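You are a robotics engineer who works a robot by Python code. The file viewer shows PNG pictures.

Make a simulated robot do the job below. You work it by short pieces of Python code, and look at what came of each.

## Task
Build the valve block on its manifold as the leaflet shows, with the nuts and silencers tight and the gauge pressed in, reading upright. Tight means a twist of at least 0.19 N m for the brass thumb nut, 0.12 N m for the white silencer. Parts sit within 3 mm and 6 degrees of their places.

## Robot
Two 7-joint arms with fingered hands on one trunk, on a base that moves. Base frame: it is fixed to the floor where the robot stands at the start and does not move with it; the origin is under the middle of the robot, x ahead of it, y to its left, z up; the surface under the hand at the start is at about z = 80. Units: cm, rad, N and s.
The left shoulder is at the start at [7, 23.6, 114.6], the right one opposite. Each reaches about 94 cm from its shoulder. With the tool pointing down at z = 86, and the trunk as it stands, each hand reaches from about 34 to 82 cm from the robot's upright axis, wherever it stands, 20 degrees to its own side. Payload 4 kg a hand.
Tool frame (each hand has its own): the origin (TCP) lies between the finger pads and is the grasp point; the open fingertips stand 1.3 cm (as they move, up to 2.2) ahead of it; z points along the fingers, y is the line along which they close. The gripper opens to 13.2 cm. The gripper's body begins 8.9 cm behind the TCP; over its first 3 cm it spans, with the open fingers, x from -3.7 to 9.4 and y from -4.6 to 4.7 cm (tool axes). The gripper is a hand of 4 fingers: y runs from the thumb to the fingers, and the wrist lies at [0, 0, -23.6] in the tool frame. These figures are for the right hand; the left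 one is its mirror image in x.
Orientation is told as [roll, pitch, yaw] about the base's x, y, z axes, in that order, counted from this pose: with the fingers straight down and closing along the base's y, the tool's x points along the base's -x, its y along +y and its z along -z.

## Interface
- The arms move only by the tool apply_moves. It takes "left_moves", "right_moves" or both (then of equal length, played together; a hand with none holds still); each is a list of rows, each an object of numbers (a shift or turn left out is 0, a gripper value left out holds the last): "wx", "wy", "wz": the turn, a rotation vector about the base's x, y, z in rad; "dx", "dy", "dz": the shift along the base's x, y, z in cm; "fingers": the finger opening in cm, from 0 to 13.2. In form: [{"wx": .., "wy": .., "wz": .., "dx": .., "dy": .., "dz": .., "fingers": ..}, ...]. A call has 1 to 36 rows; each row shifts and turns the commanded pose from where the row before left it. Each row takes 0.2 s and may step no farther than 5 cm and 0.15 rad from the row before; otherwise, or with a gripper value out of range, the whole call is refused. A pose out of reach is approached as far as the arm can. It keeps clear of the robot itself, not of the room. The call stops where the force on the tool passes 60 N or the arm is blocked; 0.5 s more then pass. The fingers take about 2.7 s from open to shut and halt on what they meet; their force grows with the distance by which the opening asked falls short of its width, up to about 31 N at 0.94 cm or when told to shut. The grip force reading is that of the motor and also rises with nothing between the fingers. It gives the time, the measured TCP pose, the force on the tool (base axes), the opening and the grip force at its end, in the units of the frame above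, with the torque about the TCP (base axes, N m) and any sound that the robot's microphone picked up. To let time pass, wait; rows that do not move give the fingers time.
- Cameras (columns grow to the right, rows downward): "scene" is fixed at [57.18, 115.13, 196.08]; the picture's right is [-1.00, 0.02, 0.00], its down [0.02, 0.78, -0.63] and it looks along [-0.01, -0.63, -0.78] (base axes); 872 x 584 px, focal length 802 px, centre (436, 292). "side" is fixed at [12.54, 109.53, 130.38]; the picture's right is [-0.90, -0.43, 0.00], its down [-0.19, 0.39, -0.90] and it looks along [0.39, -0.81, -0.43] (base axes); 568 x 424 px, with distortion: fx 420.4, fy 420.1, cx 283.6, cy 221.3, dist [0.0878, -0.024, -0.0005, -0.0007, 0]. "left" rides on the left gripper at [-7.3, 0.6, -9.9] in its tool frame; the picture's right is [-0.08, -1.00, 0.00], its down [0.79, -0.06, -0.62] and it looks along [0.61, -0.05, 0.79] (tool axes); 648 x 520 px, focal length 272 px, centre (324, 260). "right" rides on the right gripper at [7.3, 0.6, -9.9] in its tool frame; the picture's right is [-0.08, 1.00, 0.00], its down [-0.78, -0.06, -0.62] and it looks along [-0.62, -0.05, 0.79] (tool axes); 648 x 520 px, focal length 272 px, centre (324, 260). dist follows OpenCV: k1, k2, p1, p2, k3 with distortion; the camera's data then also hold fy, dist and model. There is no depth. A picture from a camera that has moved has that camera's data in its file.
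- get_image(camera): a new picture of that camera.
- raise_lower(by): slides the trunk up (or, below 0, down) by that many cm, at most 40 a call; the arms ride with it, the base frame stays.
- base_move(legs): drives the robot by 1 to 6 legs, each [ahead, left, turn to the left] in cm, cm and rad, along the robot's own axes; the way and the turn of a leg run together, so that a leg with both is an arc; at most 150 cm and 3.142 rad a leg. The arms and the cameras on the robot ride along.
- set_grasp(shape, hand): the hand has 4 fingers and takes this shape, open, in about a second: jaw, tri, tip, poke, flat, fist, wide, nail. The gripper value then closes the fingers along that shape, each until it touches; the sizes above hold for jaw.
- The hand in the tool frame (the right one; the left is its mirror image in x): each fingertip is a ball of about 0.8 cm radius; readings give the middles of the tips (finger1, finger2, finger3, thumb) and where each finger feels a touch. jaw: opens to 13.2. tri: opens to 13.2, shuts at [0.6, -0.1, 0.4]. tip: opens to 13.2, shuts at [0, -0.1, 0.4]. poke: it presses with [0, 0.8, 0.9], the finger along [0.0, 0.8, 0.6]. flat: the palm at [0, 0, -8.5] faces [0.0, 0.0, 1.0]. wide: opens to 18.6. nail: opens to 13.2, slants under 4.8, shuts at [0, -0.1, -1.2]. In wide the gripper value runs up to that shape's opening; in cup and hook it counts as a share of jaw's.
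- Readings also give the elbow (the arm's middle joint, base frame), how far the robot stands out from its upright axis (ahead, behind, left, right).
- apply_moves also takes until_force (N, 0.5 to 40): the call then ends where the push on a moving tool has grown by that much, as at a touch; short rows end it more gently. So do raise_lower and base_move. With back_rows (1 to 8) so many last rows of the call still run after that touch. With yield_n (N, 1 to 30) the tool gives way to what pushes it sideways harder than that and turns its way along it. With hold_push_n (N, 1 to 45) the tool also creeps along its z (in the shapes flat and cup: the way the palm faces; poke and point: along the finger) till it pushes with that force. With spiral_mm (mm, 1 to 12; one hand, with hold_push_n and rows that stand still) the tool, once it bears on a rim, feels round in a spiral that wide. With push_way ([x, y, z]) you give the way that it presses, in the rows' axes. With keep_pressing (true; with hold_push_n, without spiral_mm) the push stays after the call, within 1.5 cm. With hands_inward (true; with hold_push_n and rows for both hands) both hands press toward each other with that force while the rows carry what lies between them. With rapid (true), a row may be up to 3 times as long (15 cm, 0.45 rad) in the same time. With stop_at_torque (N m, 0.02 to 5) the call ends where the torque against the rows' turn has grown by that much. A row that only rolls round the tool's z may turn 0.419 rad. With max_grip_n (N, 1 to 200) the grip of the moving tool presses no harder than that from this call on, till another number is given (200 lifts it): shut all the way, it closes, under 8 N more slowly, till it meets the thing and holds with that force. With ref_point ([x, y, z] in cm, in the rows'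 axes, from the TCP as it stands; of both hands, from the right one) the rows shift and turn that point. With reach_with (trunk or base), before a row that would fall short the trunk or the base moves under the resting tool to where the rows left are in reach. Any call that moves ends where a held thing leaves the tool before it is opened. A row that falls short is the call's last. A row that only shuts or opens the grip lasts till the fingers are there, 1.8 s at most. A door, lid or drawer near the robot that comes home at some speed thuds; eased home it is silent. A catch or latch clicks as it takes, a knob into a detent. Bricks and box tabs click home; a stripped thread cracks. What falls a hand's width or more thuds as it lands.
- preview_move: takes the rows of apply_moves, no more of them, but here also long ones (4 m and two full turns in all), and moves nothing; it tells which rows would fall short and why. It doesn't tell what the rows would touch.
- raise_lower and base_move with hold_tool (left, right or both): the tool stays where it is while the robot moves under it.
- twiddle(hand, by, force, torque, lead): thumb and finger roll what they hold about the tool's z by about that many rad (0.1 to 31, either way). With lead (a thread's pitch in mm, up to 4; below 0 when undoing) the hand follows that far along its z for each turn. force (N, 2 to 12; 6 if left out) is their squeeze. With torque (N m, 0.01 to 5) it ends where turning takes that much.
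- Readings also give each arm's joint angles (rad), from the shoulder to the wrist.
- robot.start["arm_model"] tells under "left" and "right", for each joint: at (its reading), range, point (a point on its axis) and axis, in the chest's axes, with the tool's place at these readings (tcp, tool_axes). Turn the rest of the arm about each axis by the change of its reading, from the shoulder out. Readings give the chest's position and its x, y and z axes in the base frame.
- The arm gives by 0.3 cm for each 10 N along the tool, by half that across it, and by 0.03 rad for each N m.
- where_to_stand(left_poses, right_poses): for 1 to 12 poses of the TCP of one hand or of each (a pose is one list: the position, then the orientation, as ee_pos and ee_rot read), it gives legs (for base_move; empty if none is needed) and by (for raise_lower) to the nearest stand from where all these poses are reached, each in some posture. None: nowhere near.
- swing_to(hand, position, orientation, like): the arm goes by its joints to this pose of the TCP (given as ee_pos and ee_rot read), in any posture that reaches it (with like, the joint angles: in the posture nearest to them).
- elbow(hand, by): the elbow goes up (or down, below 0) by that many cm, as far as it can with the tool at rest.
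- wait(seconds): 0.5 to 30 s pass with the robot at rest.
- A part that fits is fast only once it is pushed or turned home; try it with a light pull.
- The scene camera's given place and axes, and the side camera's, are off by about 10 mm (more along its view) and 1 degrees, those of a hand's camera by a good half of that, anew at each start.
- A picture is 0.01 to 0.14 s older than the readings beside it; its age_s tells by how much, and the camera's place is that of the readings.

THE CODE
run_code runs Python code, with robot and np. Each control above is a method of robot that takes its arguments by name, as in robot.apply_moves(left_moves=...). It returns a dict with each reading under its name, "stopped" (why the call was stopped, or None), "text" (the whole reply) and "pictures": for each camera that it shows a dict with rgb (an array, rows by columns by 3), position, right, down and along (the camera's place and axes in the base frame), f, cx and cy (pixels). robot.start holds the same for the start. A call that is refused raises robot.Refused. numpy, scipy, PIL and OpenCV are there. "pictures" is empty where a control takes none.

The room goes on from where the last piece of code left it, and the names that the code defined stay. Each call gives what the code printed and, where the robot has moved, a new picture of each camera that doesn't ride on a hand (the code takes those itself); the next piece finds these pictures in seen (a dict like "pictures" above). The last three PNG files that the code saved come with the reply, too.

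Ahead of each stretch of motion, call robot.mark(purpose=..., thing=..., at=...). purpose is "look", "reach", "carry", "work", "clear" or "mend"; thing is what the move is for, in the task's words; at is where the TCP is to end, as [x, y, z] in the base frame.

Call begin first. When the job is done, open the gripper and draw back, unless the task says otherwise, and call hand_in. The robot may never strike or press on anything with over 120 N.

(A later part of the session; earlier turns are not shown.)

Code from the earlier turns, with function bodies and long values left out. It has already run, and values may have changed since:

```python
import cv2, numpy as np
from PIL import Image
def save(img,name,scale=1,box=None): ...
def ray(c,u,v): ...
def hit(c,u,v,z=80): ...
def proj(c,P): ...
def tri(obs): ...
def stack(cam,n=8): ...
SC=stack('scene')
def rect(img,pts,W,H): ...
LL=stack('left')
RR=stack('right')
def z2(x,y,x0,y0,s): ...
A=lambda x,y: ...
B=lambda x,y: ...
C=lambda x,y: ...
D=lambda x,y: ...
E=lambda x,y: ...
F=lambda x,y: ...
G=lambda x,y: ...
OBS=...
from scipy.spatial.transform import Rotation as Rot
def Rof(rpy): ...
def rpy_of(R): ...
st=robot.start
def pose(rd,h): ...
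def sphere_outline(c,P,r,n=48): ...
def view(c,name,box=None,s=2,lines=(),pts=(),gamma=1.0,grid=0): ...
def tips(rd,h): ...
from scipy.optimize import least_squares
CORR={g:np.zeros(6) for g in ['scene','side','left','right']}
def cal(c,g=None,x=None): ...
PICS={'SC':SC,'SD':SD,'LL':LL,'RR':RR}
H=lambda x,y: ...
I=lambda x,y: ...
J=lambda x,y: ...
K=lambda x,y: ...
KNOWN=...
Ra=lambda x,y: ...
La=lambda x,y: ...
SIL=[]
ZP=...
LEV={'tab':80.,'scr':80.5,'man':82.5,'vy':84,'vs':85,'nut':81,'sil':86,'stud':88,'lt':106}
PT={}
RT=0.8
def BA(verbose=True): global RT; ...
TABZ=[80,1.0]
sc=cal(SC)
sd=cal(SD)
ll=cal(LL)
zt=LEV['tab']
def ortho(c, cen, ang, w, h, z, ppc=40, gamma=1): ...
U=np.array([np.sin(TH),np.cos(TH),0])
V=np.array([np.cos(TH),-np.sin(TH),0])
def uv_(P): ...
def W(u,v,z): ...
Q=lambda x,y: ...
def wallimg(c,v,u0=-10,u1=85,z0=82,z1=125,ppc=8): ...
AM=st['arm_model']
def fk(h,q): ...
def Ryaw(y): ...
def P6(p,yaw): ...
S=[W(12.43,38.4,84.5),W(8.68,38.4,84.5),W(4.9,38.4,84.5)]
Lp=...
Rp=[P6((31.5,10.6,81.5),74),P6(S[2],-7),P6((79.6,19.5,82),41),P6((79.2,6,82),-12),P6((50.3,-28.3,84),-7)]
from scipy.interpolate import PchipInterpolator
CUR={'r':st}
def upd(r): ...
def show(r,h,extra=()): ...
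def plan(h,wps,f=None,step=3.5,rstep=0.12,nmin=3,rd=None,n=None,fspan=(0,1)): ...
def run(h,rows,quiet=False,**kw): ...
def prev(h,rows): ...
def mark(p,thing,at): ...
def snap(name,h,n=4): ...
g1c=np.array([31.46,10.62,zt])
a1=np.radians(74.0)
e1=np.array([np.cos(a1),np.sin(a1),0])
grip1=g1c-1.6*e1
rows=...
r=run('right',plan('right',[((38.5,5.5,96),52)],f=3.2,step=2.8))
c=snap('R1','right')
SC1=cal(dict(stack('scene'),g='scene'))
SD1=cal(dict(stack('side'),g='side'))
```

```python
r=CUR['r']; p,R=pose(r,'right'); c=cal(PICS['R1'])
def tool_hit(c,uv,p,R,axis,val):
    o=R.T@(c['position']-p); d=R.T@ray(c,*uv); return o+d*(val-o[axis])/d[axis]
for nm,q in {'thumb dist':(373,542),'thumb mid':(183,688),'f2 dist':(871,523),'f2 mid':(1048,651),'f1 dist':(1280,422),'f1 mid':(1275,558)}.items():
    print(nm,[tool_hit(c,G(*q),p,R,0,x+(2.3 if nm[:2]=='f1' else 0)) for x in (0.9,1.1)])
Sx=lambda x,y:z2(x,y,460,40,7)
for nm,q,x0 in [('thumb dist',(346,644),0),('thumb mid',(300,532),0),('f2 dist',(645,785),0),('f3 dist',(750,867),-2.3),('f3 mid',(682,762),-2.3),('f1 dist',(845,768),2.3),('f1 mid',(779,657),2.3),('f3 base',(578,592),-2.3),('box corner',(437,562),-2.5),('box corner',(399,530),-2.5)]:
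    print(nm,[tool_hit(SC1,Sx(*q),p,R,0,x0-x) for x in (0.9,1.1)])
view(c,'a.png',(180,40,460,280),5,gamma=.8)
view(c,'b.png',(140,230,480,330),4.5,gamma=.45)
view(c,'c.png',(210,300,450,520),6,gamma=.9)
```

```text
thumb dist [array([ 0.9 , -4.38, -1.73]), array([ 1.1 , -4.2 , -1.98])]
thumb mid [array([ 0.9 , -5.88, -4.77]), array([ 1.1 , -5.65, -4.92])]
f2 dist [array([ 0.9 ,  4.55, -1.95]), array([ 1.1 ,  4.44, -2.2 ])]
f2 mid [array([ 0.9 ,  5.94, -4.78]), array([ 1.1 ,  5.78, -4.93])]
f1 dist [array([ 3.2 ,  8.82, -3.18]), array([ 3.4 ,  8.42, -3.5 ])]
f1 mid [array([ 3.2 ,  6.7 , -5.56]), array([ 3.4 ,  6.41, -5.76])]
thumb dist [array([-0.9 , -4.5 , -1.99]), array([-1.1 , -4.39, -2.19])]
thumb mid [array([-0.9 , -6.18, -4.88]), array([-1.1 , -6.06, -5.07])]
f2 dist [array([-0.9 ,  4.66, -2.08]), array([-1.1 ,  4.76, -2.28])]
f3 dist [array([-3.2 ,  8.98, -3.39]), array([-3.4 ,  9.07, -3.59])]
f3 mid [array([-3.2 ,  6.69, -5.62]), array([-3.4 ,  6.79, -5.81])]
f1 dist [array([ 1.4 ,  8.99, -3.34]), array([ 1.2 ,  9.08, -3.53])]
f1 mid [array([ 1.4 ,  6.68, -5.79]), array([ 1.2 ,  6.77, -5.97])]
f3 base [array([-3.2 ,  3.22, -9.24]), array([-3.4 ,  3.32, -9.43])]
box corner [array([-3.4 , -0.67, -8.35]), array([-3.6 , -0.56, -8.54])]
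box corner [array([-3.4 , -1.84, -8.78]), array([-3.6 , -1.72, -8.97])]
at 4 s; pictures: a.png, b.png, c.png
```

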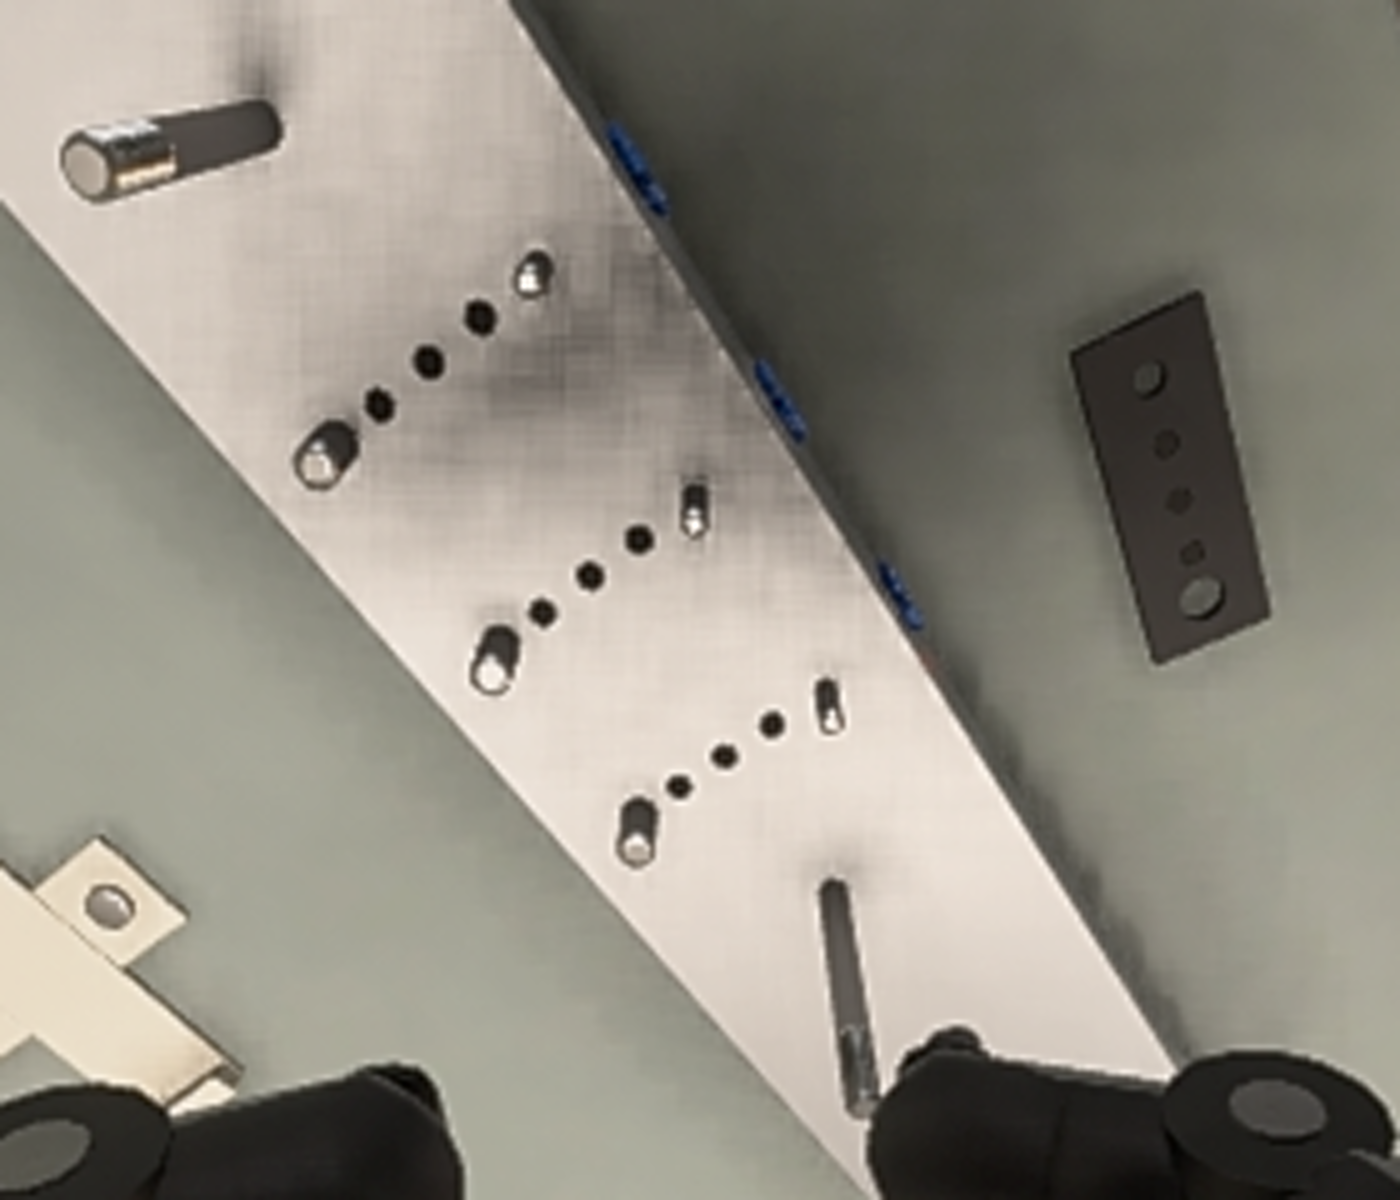

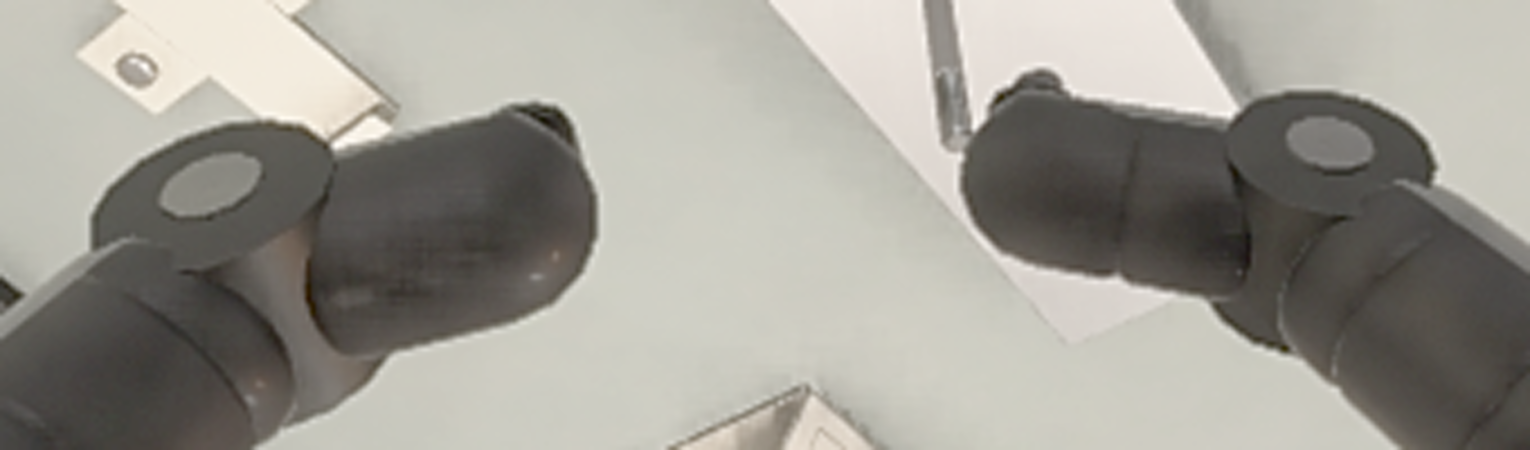

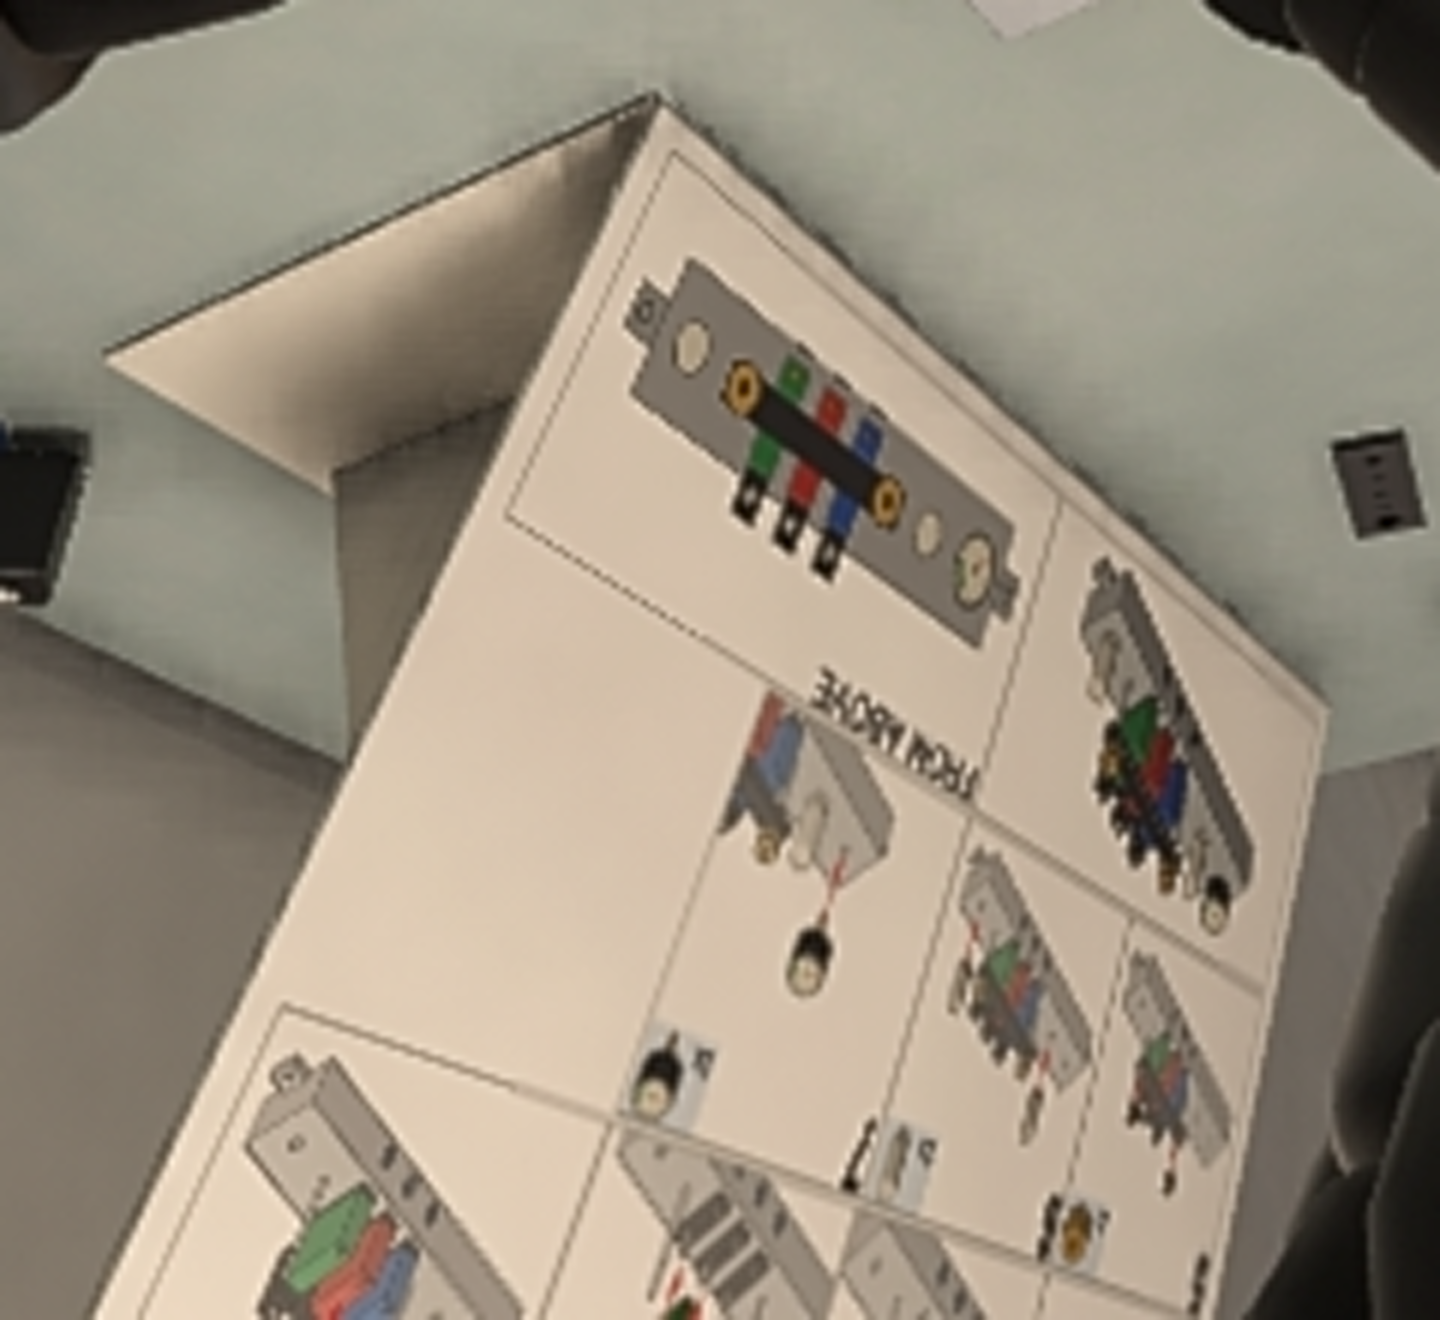

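```python
def blob(c,uv,r,dark=True,it=3):
    g=c['rgb'].astype(float).mean(2); u,v=uv
    for _ in range(it):
        x0,y0=int(round(u-r-2)),int(round(v-r-2)); n=int(2*r+5)
        a=g[y0:y0+n,x0:x0+n]; X,Y=np.meshgrid(np.arange(n)+x0,np.arange(n)+y0); d=np.hypot(X-u,Y-v)
        if not dark: a=-a
        bg=np.median(a[(d>r-1)&(d<r+1)]); fg=np.percentile(a[d<r],5)
        w=np.clip((bg-a)/(bg-fg),0,1); w=np.clip((w-.3)/.4,0,1)*(d<r)
        u,v=(w*X).sum()/w.sum(),(w*Y).sum()/w.sum()
    return (u,v)
T=lambda x,y:z2(x,y,180,40,5)
R1=PICS['R1']
pr={'p3f':((694,714),(379,405)),'p3c':((724,716),(429,362)),'p3n':((755,718),(480,317)),'p2f':((689,795),(542,612)),'p2c':((720,797),(590,576)),'p2n':((750,798),(639,539)),'p1f':((685,879),(679,787)),'p1c':(None,(724,756)),'p1n':((747,882),(772,724))}
for k,(a,b) in pr.items():
    OBS[k]={'R1':blob(R1,T(*b),4.5)}; ZP[k]=('man',0)
    if a: OBS[k]['SC']=A(*a)
OBS['stud2top']['R1']=T(86,167); OBS['stud1top']['R1']=T(863,1108)
OBS['stud2top'].pop('SC');OBS['stud1top'].pop('SC')
OBS['cr_screw_near']['R1']=T(110,906); OBS['cr_screw_far']['R1']=G(341,490); OBS['rack_screw']['R1']=G(18,152)
OBS['barhole1']['R1']=G(135,499)
OBS['leaf_br']['R1']=z2(663,107,210,300,6); OBS['leaf_bl']['R1']=z2(1328,712,210,300,6)
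OBS['mancorner_far']['R1']=z2(1072,345,140,230,4.5)
OBS['g1c']['R1']=T(1179,499)
for k,a,b,c_ in [('g1a',(957,924),(724,900),(1070,357)),('g1b',(1019,932),(652,979),(1200,296)),('g1d',(987,1066),(477,888),(1271,614)),('g1e',(923,1055),(549,803),(1155,666))]:
    OBS[k]={'SC':A(*a),'LL':F(*b),'R1':T(*c_)}; ZP[k]=('tab',0.25)
OBS['g2c']['R1']=z2(1379,487,210,300,6)
PP={}
def calp(k,co=None,pp=None):
    c=PICS[k]; o=cal(c,x=None if co is None else co[c['g']]); x=(PP if pp is None else pp).get(k)
    if x is not None:
        Rm=Rot.from_rotvec(x[3:]).as_matrix(); p=c['tcp']
        o['position']=p+x[:3]+Rm@(o['position']-p)
        for a in('right','down','along'): o[a]=Rm@o[a]
    return o
LL['rd']=st;RR['rd']=st
SILT=[(c,pose(st,PICS[c]['g'])[1].T@(P-pose(st,PICS[c]['g'])[0]),uv) for c,P,uv in SIL]
def BA(verbose=True):
    global RT
    gs=list(CORR); pn=[k for k in OBS]; ln=list(LEV)
    used={c for o in OBS.values() for c in o}|{s[0] for s in SILT}
    hp=[k for k in PICS if PICS[k]['g'] in('left','right') and k in used]
    for k in hp: PP.setdefault(k,np.zeros(6)); PICS[k]['tcp']=pose(PICS[k]['rd'],PICS[k]['g'])[0]
    for k in pn:
        if k not in PT:
            o=[(calp(c),*uv) for c,uv in OBS[k].items()]
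            PT[k]=tri(o)[0] if len(o)>1 else hit(*o[0],LEV[ZP[k][0]]+ZP[k][1])
    x0=np.concatenate([CORR[g] for g in gs]+[PT[k] for k in pn]+[PP[k] for k in hp]+[[LEV[k] for k in ln],[RT]])
    idx={c:([i for i,k in enumerate(pn) if c in OBS[k]]) for c in used}; uvs={c:np.array([OBS[pn[i]][c] for i in idx[c]]).reshape(-1,2) for c in used}
    zi=[i for i,k in enumerate(pn) if k in ZP]; zl=[ln.index(ZP[pn[i]][0]) for i in zi]; zo=np.array([ZP[pn[i]][1] for i in zi]); zs=np.array([0.02 if ZP[pn[i]][0]=='man' else 0.06 for i in zi])
    def un(x):
        co={g:x[6*i:6*i+6] for i,g in enumerate(gs)}; n=24
        pt=x[n:n+3*len(pn)].reshape(-1,3); n+=3*len(pn)
        pp={k:x[n+6*i:n+6*i+6] for i,k in enumerate(hp)}; n+=6*len(hp)
        return co,pt,pp,x[n:-1],x[-1]
    TP={k:pose(PICS[k]['rd'],PICS[k]['g']) for k in hp}
    def f(x,det=False):
        co,pt,pp,lv,rt=un(x); cs={k:calp(k,co,pp) for k in used}; r=[]; D_={}
        for g in gs:
            s=1 if g in('scene','side') else .55
            r+=[co[g][:3]/(np.array([.8,.8,1.3])*s),co[g][3:]/(0.014*s)]
        for k in hp: r+=[pp[k][:3]/0.025,pp[k][3:]/0.0015]
        for c in sorted(used):
            if len(idx[c]):
                e=proj(cs[c],pt[idx[c]])-uvs[c]; r.append(e.ravel()/0.5)
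                if det: D_.update({(pn[i],c):e[j] for j,i in enumerate(idx[c])})
        r.append((pt[zi,2]-lv[zl]-zo)/zs)
        for i,(c,P,uv) in enumerate(KNOWN):
            e=proj(cs[c],P)-uv; D_[('kn%d'%i,c)]=e; r.append(e/0.8)
        c0={k:cal(PICS[k],x=co[PICS[k]['g']]) for k in {s[0] for s in SILT}}
        for i,(c,P,uv) in enumerate(SILT):
            d=ray(c0[c],*uv); w=TP[c][0]+TP[c][1]@P-c0[c]['position']; e=np.linalg.norm(w-d*(w@d))-rt; D_[('sil%d'%i,c)]=np.array([e*10]); r.append([e/0.08])
        r.append([(lv[ln.index('tab')]-TABZ[0])/TABZ[1],(rt-0.8)/0.05])
        return D_ if det else np.concatenate(r)
    s=least_squares(f,x0,loss='soft_l1',f_scale=2,x_scale='jac',max_nfev=25)
    co,pt,pp,lv,RT=un(s.x); CORR.update(co);PT.update(dict(zip(pn,pt)));LEV.update(dict(zip(ln,lv)));PP.update(pp)
    if verbose:
        print('cost',round(s.cost,1),'rt',round(RT,3)); 
        for g in gs: print(g,co[g][:3],np.degrees(co[g][3:]))
        print({k:round(float(v),2) for k,v in LEV.items()})
        print('big',{k:np.round(v,1).tolist() for k,v in f(s.x,True).items() if np.abs(v).max()>1.2})
        print('pp',{k:np.round(np.r_[v[:3]*10,v[3:]*1000],1).tolist() for k,v in list(pp.items())[-4:]})
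import time; t0=time.time(); BA(); print(time.time()-t0)
for k in list(pr)+['stud1top','stud2top','silhole1','silhole2','gaugehole']: print(k,PT[k],uv_(PT[k]))
for k in ['g1a','g1b','g1d','g1e','g1c']: print(k,PT[k])
c=calp('R1')
print('holes',hit(c,*T(1149,378),LEV['tab']+.25),hit(c,*T(1202,596),LEV['tab']+.25))
for q in [(319,464),(493,675),(637,847),(532,281),(695,521),(831,719)]: print([uv_(hit(c,*T(*q),LEV['man']+h)) for h in (1.2,1.5)])
```

```text
cost 44.8 rt 0.84
scene [-1.25 -0.36 -1.33] [-1.44 -0.    0.01]
side [-0.53  0.45  0.49] [ 0.32  0.39 -0.1 ]
left [0.54 0.34 0.3 ] [ 0.46  0.08 -0.45]
right [ 0.26 -0.13  0.41] [ 0.07  0.52 -0.18]
{'tab': 80.12, 'scr': 80.4, 'man': 83.03, 'vy': 83.61, 'vs': 84.47, 'nut': 81.42, 'sil': 85.97, 'stud': 89.51, 'lt': 106.36}
big {('leaf_br', 'SC'): [-0.4, 1.2]}
pp {'LL': [0.0, 0.0, -0.0, 0.4, -0.2, 0.2], 'RR': [0.1, -0.0, -0.1, -0.2, -0.7, 0.2], 'R1': [-0.0, -0.0, 0.1, -0.2, 0.7, 0.1]}
2.346421003341675
p3f [39.81  0.48 83.03] [ 5.16 39.48 83.03]
p3c [38.81  0.61 83.03] [ 5.17 38.47 83.03]
p3n [37.82  0.73 83.03] [ 5.17 37.47 83.03]
p2f [40.27  4.23 83.03] [ 8.94 39.49 83.03]
p2c [39.26  4.35 83.03] [ 8.94 38.48 83.03]
p2n [38.28  4.47 83.03] [ 8.94 37.49 83.03]
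p1f [40.72  7.98 83.03] [12.71 39.5  83.03]
p1c [39.73  8.1  83.03] [12.72 38.51 83.03]
p1n [38.74  8.23 83.03] [12.72 37.5  83.03]
stud1top [40.09 11.5  89.52] [16.14 38.46 89.52]
stud2top [38.35 -2.75 89.5 ] [ 1.78 38.41 89.5 ]
silhole1 [40.59 16.03 83.03] [20.69 38.42 83.03]
silhole2 [37.82 -7.35 83.03] [-2.86 38.42 83.03]
gaugehole [41.24 21.36 83.03] [26.06 38.44 83.03]
g1a [31.58  7.69 80.36]
g1b [29.57  8.32 80.41]
g1d [31.21 13.81 80.31]
g1e [33.28 13.22 80.32]
g1c [31.42 10.84 80.37]
holes [30.8   8.83 80.37] [31.97 12.6  80.37]
[array([ 5.17, 40.38, 84.23]), array([ 5.16, 40.28, 84.53])]
[array([ 9.  , 40.41, 84.23]), array([ 8.94, 40.31, 84.53])]
[array([12.76, 40.41, 84.23]), array([12.64, 40.3 , 84.53])]
[array([ 5.22, 36.37, 84.23]), array([ 5.21, 36.33, 84.53])]
[array([ 8.99, 36.41, 84.23]), array([ 8.93, 36.36, 84.53])]
[array([12.77, 36.42, 84.23]), array([12.66, 36.37, 84.53])]
at 4 s; pictures: none, as the robot has not moved
```

```python
c=cal(PICS['R1'])
for nm,q in {'f nail1':(1040,88),'f nail2':(1008,108),'t nail':(540,122),'t nail2':(562,135)}.items():
    print(nm,[tool_hit(c,z2(*q,140,230,4.5),p,R,0,x) for x in (0.5,0.3,0,-0.3)])
def hand_caps(op,shape='nail'):
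    d=(op-3.3)/2
    caps=[]
    for s,r0 in ((-1,.95),(1,.88)):
        pts=[(0,s*(2.53+d),-1.15),(0,s*(4.52+d),-1.9),(0,s*(6.0+d*.6),-4.8),(0,s*2.6,-9.5)]
        for a,b,rr_ in zip(pts[:-1],pts[1:],(r0-.08,r0+.05,r0+.15)): caps.append((a,b,rr_))
        for q,rr_ in ((pts[1],r0),(pts[2],r0+.2)):
            for t in np.linspace(0,2*np.pi,12,endpoint=False):
                o=np.array([0,np.cos(t),np.sin(t)])*rr_; caps.append((np.array(q)+o+[.95,0,0],np.array(q)+o-[.95,0,0],0.))
    for x in(-2.3,2.3):
        pts=[(x,10.36,-1.3),(x,8.95,-3.3),(x,6.7,-5.65),(x,2.6,-9.5)]
        for a,b,rr_ in zip(pts[:-1],pts[1:],(.8,.95,1.05)): caps.append((a,b,rr_))
    P=[];rad=[]
    for a,b,rr_ in caps:
        for t in np.linspace(0,1,9): P.append(np.array(a)*(1-t)+np.array(b)*t); rad.append(rr_)
    return np.array(P),np.array(rad)
def boxd(P,lo,hi):
    q=np.stack([P@U,P@V,P[:,2]],1); return np.linalg.norm(np.maximum(np.maximum(np.array(lo)-q,q-np.array(hi)),0),axis=1)
zt=LEV['tab'];zm=LEV['man']
g1c=np.array([31.40,10.74,zt]); a1=np.radians(73.0); e1=np.array([np.cos(a1),np.sin(a1),0]); n1=np.array([np.sin(a1),-np.cos(a1),0])
for yaw in (73,60,53,48,43):
    op=3.8; Rr=Ryaw(yaw); sk=np.radians(73-yaw)
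    # thumb nail middle: at 1.75 along the gasket toward the small hole, its corner 0.25 off the edge
    tn=g1c-1.6*e1+n1*(1.05+0.25+0.22+0.4*np.sin(sk))
    tcp=tn+Rr[:,1]*(op/2+0.35); tcp[2]=zt-0.1
    fn=tcp+Rr[:,1]*(op/2+0.35)
    Pp,rad=hand_caps(op); Pw=tcp+Pp@Rr.T
    print(yaw,tcp,'clear',(boxd(Pw,(-6,34.9,70),(29,42.1,zm))-rad).min().round(2),'finger nail along/off',((fn-g1c)@e1).round(2),((fn-g1c)@n1).round(2))
```

```text
f nail1 [array([ 0.5 ,  2.5 , -0.57]), array([ 0.3 ,  2.54, -0.3 ]), array([0.  , 2.61, 0.11]), array([-0.3 ,  2.68,  0.52])]
f nail2 [array([ 0.5 ,  2.18, -0.84]), array([ 0.3 ,  2.22, -0.58]), array([ 0.  ,  2.27, -0.18]), array([-0.3 ,  2.32,  0.22])]
t nail [array([ 0.5 , -2.01, -0.63]), array([ 0.3 , -2.1 , -0.36]), array([ 0.  , -2.24,  0.04]), array([-0.3 , -2.38,  0.45])]
t nail2 [array([ 0.5 , -1.77, -0.85]), array([ 0.3 , -1.86, -0.58]), array([-0.  , -1.99, -0.19]), array([-0.3 , -2.12,  0.21])]
73 [30.23  9.42 80.02] clear -0.3 finger nail along/off -1.6 -2.98
60 [30.52  9.86 80.02] clear -0.19 finger nail along/off -0.59 -2.77
53 [30.72 10.08 80.02] clear -0.07 finger nail along/off -0.06 -2.57
48 [30.88 10.22 80.02] clear 0.04 finger nail along/off 0.3 -2.39
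43 [31.04 10.35 80.02] clear 0.17 finger nail along/off 0.65 -2.18
at 4 s; pictures: none, as the robot has not moved
```

```python
rows=plan('right',[(g1c+[2,-1.5,14],125),(g1c+[0,0,6.0],163)],f=7.0,rstep=0.135)
prev('right',rows)
mark('reach','gasket',g1c+[0,0,2])
r=run('right',rows); print(r['right_fingertips'])
c=snap('R2','right')
view(c,'a.png',None,2,[sphere_outline(c,P,0.83) for P in tips(r,'right')],[proj(c,PT[k]) for k in ['g1a','g1b','g1c','g1d','g1e']+list(pr)],gamma=.7)
```

```text
17 rows: every row is in reach
right fingertips at the last pose, as now bent (base frame): [[30.6, 0.0, 87.5], [30.7, 8.3, 87.3], [26.2, 1.4, 87.5], [32.1, 13.0, 87.4]]
stopped: None t 8.4 | ee_pos=[31.38, 10.37, 86.08] ee_rot=[-0.002, 0.003, 2.846] wrist_force=[-0.2, 0.0, -0.4] ft_torque=[0.03, -0.02, -0.01] opening=6.96 gripper_force=0.0 joint angles=[2.347, -0.257, -2.046, 2.04, -0.644, 0.389, -0.543] elbow=[31.63, -12.04, 136.5]
  > right joints allow a turn about the tool's z of: [3.665, -0.175]
[[2.31, 10.33, -1.33], [-0.02, 4.32, 0.45], [-2.39, 10.39, -1.27], [0.0, -4.43, 0.28]]
at 9 s; pictures: scene, side, a.png
```

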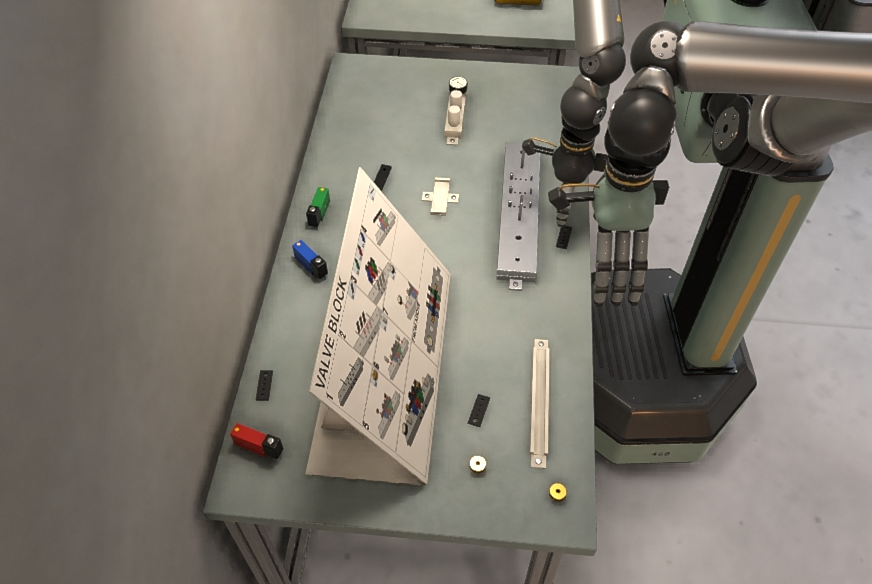

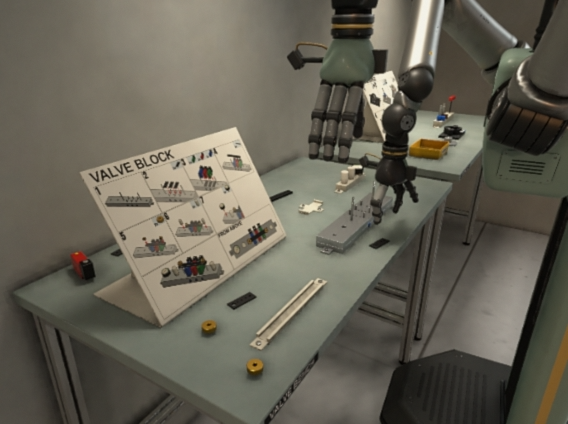

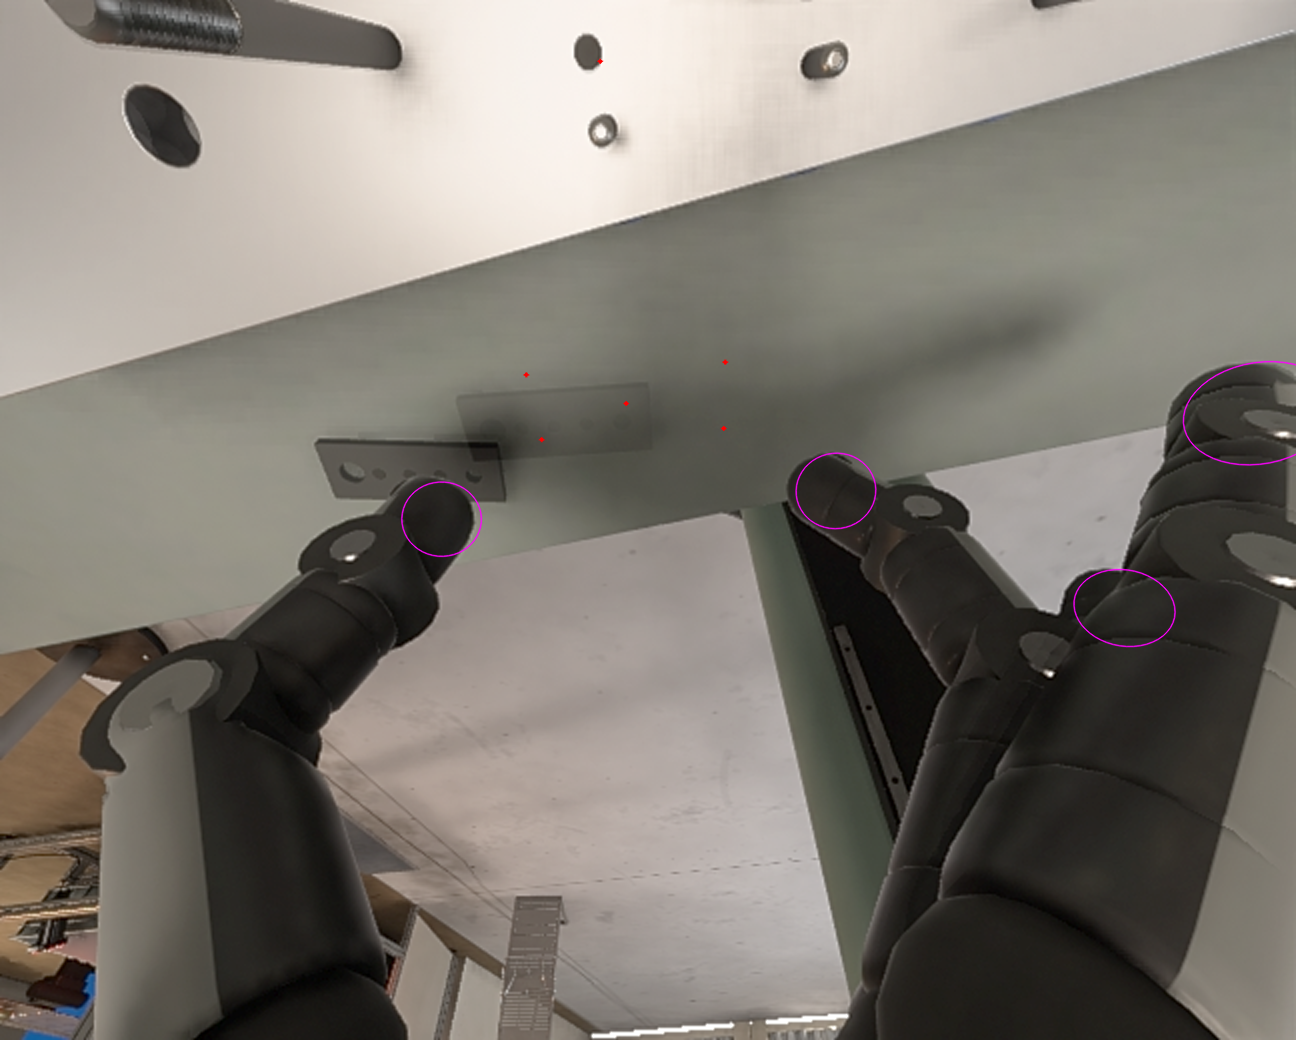

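```python
c=snap('R2','right')
view(c,'a.png',(40,0,460,290),3.5,[],[proj(c,PT[k]) for k in ['silhole1','stud1base']+list(pr)],gamma=.7)
SCb=dict(stack('scene'),g='scene')
d=np.abs(SCb['rgb'].astype(int)-SC['rgb'].astype(int)).max(2)
Image.fromarray(np.clip(d*4,0,255).astype(np.uint8)).save('b.png')
view(SCb,'c.png',(490,190,600,290),10)
print(CUR['r']['text'])
```

```text
t: 8.4
left_ee_pos: [33.07, 45.17, 112.66]
left_ee_rot: [-0.001, 0.002, -0.001]
left_wrist_force: [0.3, 0.2, 1.1]
left_ft_torque: [0.02, -0.01, -0.04]
left_opening: 13.19
left_gripper_force: 0.1
left_shape: jaw
left_fingertips: [[-2.19, 7.4, 0.48], [-0.02, 7.34, 0.53], [2.28, 7.38, 0.48], [-0.02, -7.57, 0.42]]
left_joint angles: [0.269, 2.501, -0.031, 2.037, -1.36, 0.93, -2.721]
left_elbow: [2.43, 44.6, 142.25]
right_ee_pos: [31.38, 10.37, 86.08]
right_ee_rot: [-0.002, 0.003, 2.846]
right_wrist_force: [-0.2, 0.0, -0.4]
right_ft_torque: [0.03, -0.02, -0.01]
right_opening: 6.96
right_gripper_force: 0.0
right_shape: nail
right_fingertips: [[2.31, 10.33, -1.33], [-0.02, 4.32, 0.45], [-2.39, 10.39, -1.27], [0.0, -4.43, 0.28]]
right_joint angles: [2.347, -0.257, -2.046, 2.04, -0.644, 0.389, -0.543]
right_elbow: [31.63, -12.04, 136.5]
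right joints allow a turn about the tool's z of: [3.665, -0.175]
trunk travel left (down, up): [-62.5, 31.5]
robot x, y, heading: [-0.16, -0.31, -0.005]
stands out: [43.2, 28.8, 53.5, 30.4]
chest position: [0.26, 0.26, 114.51]
chest axes: [[1.0, 0.0, -0.0022], [0.0, 1.0, -0.0019], [0.0022, 0.0019, 1.0]]
at 9 s; pictures: a.png, b.png, c.png
```

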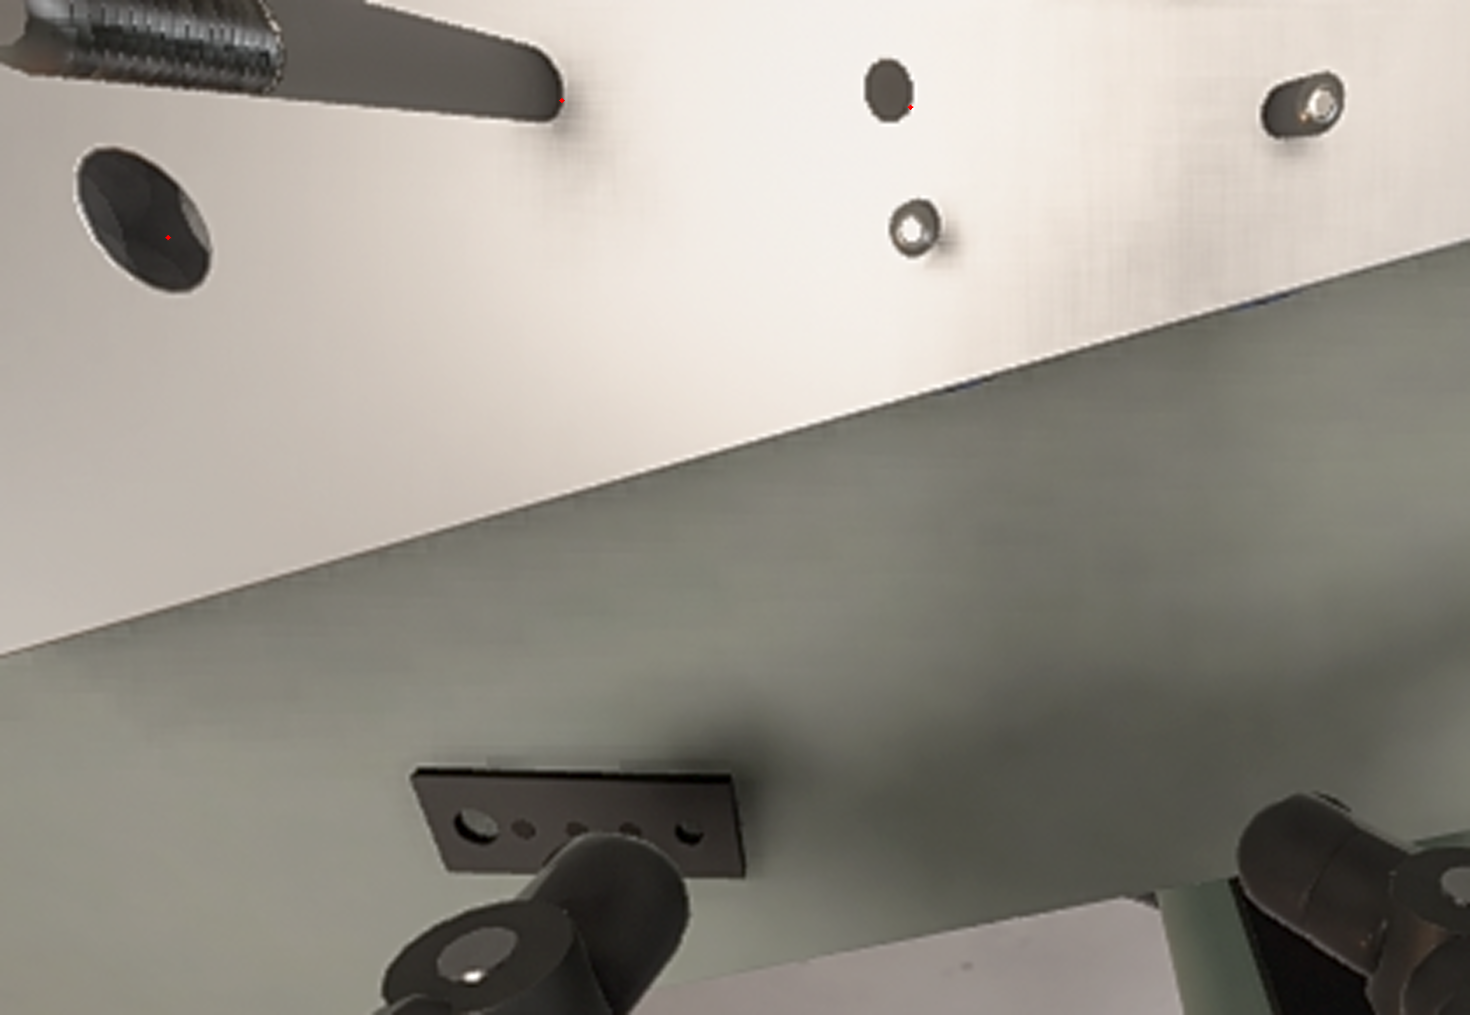

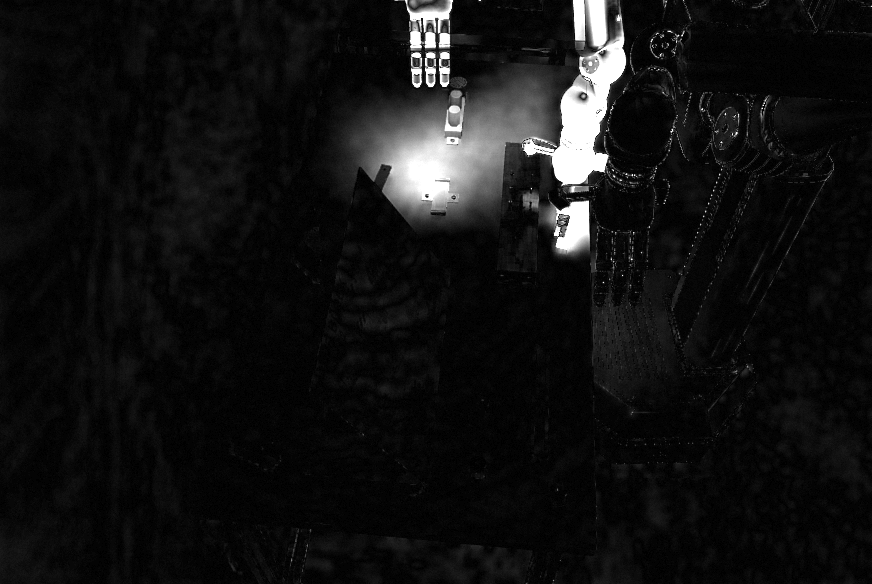

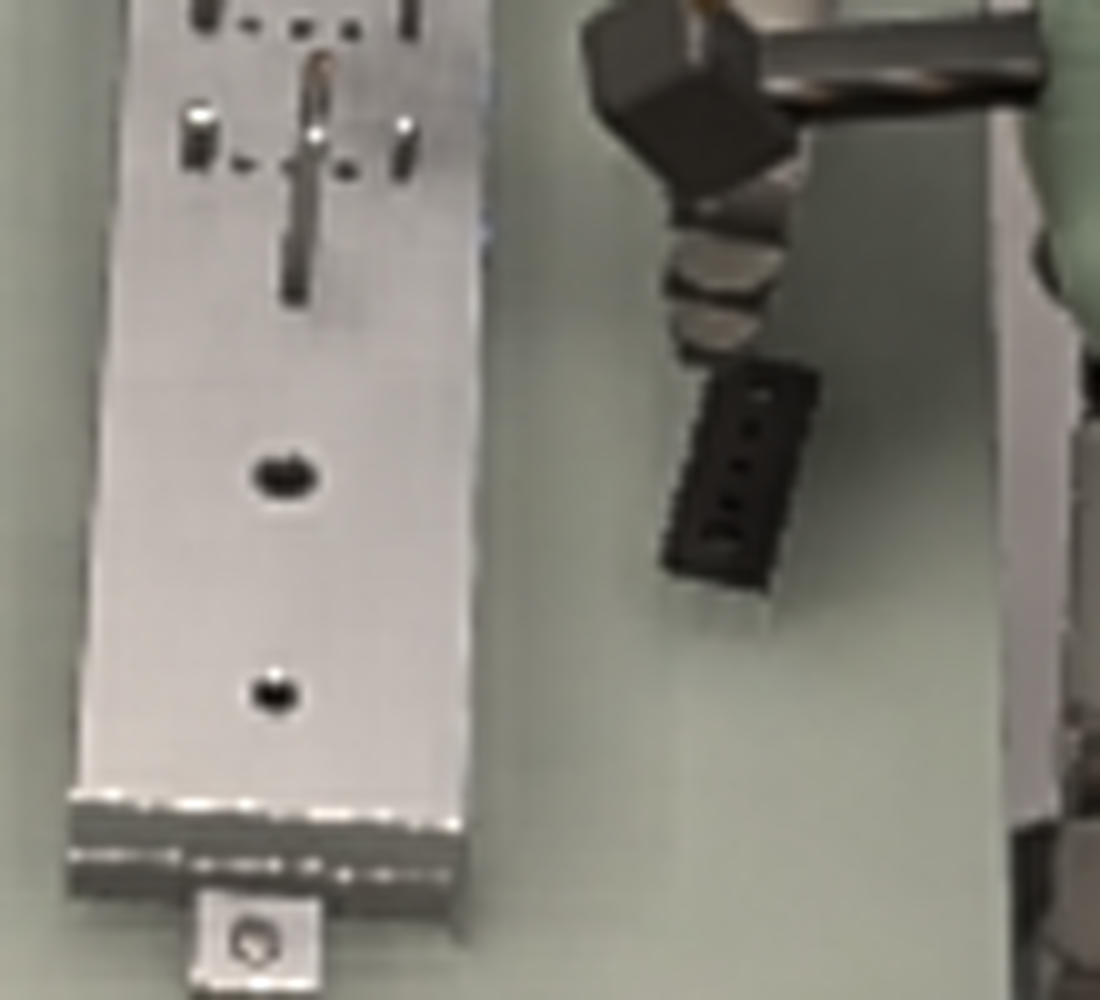

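```python
T2=lambda x,y:z2(x,y,40,0,3.5); S2=lambda x,y:z2(x,y,490,190,10)
PICS['SCb']=SCb
OBS['p1n']['R2']=blob(PICS['R2'],T2(889,90),11.5); OBS['silhole1']['R2']=T2(144,220)
OBS['pin1n']={'R1':T(831,719),'R2':T2(911,229)}; OBS['pin2n']={'R1':T(695,521),'R2':T2(1321,103)}
ZP['pin1n']=('pin',0);ZP['pin2n']=('pin',0);LEV['pin']=84.3
for k,a,b in [('h1a',(709,354),(731,781)),('h1b',(822,372),(745,877)),('h1d',(768,588),(448,871)),('h1e',(662,566),(410,777))]:
    OBS[k]={'SCb':S2(*a),'R2':T2(*b)}; ZP[k]=('gk',0)
for k in ['g1a','g1b','g1d','g1e','g1c','g2c']: ZP[k]=('gk',0)
LEV['gk']=80.35
# fingertip outlines in the nail shape
ft=np.array(PICS['R2']['rd']['right_fingertips'])
for q in [(689,900),(676,862),(640,837),(600,834)]: SILT.append(('R2',ft[3],T2(*q)))
for q in [(1238,853),(1252,818),(1280,799),(1255,893)]: SILT.append(('R2',ft[1],T2(*q)))
ft=np.array(PICS['R1']['rd']['right_fingertips']); B1=lambda x,y:z2(x,y,140,230,4.5)
for q in [(597,205),(588,252),(555,298)]: SILT.append(('R1',ft[3],B1(*q)))
for q in [(962,180),(975,222),(1010,252),(975,135)]: SILT.append(('R1',ft[1],B1(*q)))
BA()
for k in list(pr)+['pin1n','pin2n','stud1top','stud2top','silhole1','silhole2','gaugehole']: print(k,PT[k],uv_(PT[k]))
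for k in ['h1a','h1b','h1d','h1e']: print(k,PT[k])
c=calp('R2'); print('thick',hit(c,*T2(570,778),LEV['gk']),[hit(c,*T2(570,771),LEV['gk']-t) for t in (.2,.25,.3)])
```

```text
cost 326.6 rt 0.887
scene [-1.09 -0.65 -1.24] [-1.57 -0.08  0.1 ]
side [-0.46  0.39  0.56] [ 0.3   0.31 -0.  ]
left [0.52 0.29 0.34] [ 0.51  0.13 -0.45]
right [ 0.21 -0.15  0.56] [ 0.04  0.73 -0.02]
{'tab': 80.35, 'scr': 80.37, 'man': 83.0, 'vy': 83.66, 'vs': 84.52, 'nut': 81.43, 'sil': 85.99, 'stud': 89.5, 'lt': 106.43, 'pin': 84.25, 'gk': 80.54}
big {('h1a', 'SCb'): [2.6, 14.1], ('h1b', 'SCb'): [1.5, 14.9], ('h1d', 'SCb'): [-0.5, 14.9], ('h1e', 'SCb'): [-0.3, 14.1], ('sil9', 'RR'): [-1.2], ('sil28', 'R2'): [-1.6], ('sil32', 'R2'): [1.7], ('sil33', 'R2'): [1.3], ('sil36', 'R1'): [1.8], ('sil37', 'R1'): [1.7], ('sil38', 'R1'): [1.7], ('sil39', 'R1'): [-1.3], ('sil42', 'R1'): [-2.0]}
pp {'LL': [0.0, 0.1, -0.0, 0.4, -0.2, 0.3], 'RR': [-0.1, 0.0, -0.0, 0.2, 0.8, -0.3], 'R1': [0.2, 0.2, 0.6, 0.4, -2.4, -0.0], 'R2': [-0.1, -0.3, -0.4, -1.6, -0.2, 0.2]}
p3f [39.87  0.62 83.  ] [ 5.3  39.52 83.  ]
p3c [38.88  0.75 83.  ] [ 5.31 38.52 83.  ]
p3n [37.89  0.87 83.  ] [ 5.32 37.53 83.  ]
p2f [40.33  4.36 83.  ] [ 9.07 39.54 83.  ]
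p2c [39.33  4.48 83.  ] [ 9.07 38.53 83.  ]
p2n [38.35  4.6  83.  ] [ 9.08 37.55 83.  ]
p1f [40.79  8.11 83.  ] [12.84 39.55 83.  ]
p1c [39.81  8.23 83.  ] [12.85 38.56 83.  ]
p1n [38.82  8.35 83.  ] [12.86 37.57 83.  ]
pin1n [37.75  8.51 84.24] [12.89 36.49 84.24]
pin2n [37.28  4.75 84.26] [ 9.09 36.47 84.26]
stud1top [40.15 11.58 89.51] [16.22 38.51 89.51]
stud2top [38.4  -2.61 89.5 ] [ 1.92 38.45 89.5 ]
silhole1 [40.65 16.   82.99] [20.67 38.49 82.99]
silhole2 [37.87 -7.18 83.  ] [-2.68 38.45 83.  ]
gaugehole [41.3  21.39 83.  ] [26.1 38.5 83. ]
h1a [31.69 14.86 80.73]
h1b [29.84 15.63 80.82]
h1d [31.87 20.8  80.67]
h1e [33.73 20.03 80.69]
thick [32.66 17.58 80.54] [array([32.71, 17.63, 80.34]), array([32.69, 17.66, 80.29]), array([32.67, 17.7 , 80.24])]
at 9 s; pictures: none, as the robot has not moved
```

```python
for k in ['h1a','h1b','h1d','h1e']: print(k,tri([(calp(c),*uv) for c,uv in OBS[k].items()]))
ps={n:robot.get_image(camera=n)['pictures'][n] for n in ['scene','side','right','left']}
print({n:p['age_s'] for n,p in ps.items()})
a=view(ps['scene'],None,(500,190,600,290),6); b=view(ps['side'],None,(320,190,420,290),6); c_=view(ps['left'],None,(500,80,600,180),6); d=view(ps['right'],None,(120,130,420,430),2)
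Image.fromarray(np.vstack([np.hstack([a,b]),np.hstack([c_,d])])).save('a.png')
```

```text
h1a (array([32.56, 13.62, 83.33]), [array([-1. ,  0.4]), array([2.1, 3.5])])
h1b (array([30.71, 14.3 , 83.33]), [array([-2.2,  1. ]), array([4.5, 7. ])])
h1d (array([32.26, 19.05, 82.74]), [array([-2.3,  0.7]), array([4.6, 6.7])])
h1e (array([34.02, 18.37, 82.74]), [array([-1.5,  0.3]), array([3.3, 4.9])])
{'scene': 0.122, 'side': 0.081, 'right': 0.039, 'left': 0.03}
at 9 s; pictures: a.png
```

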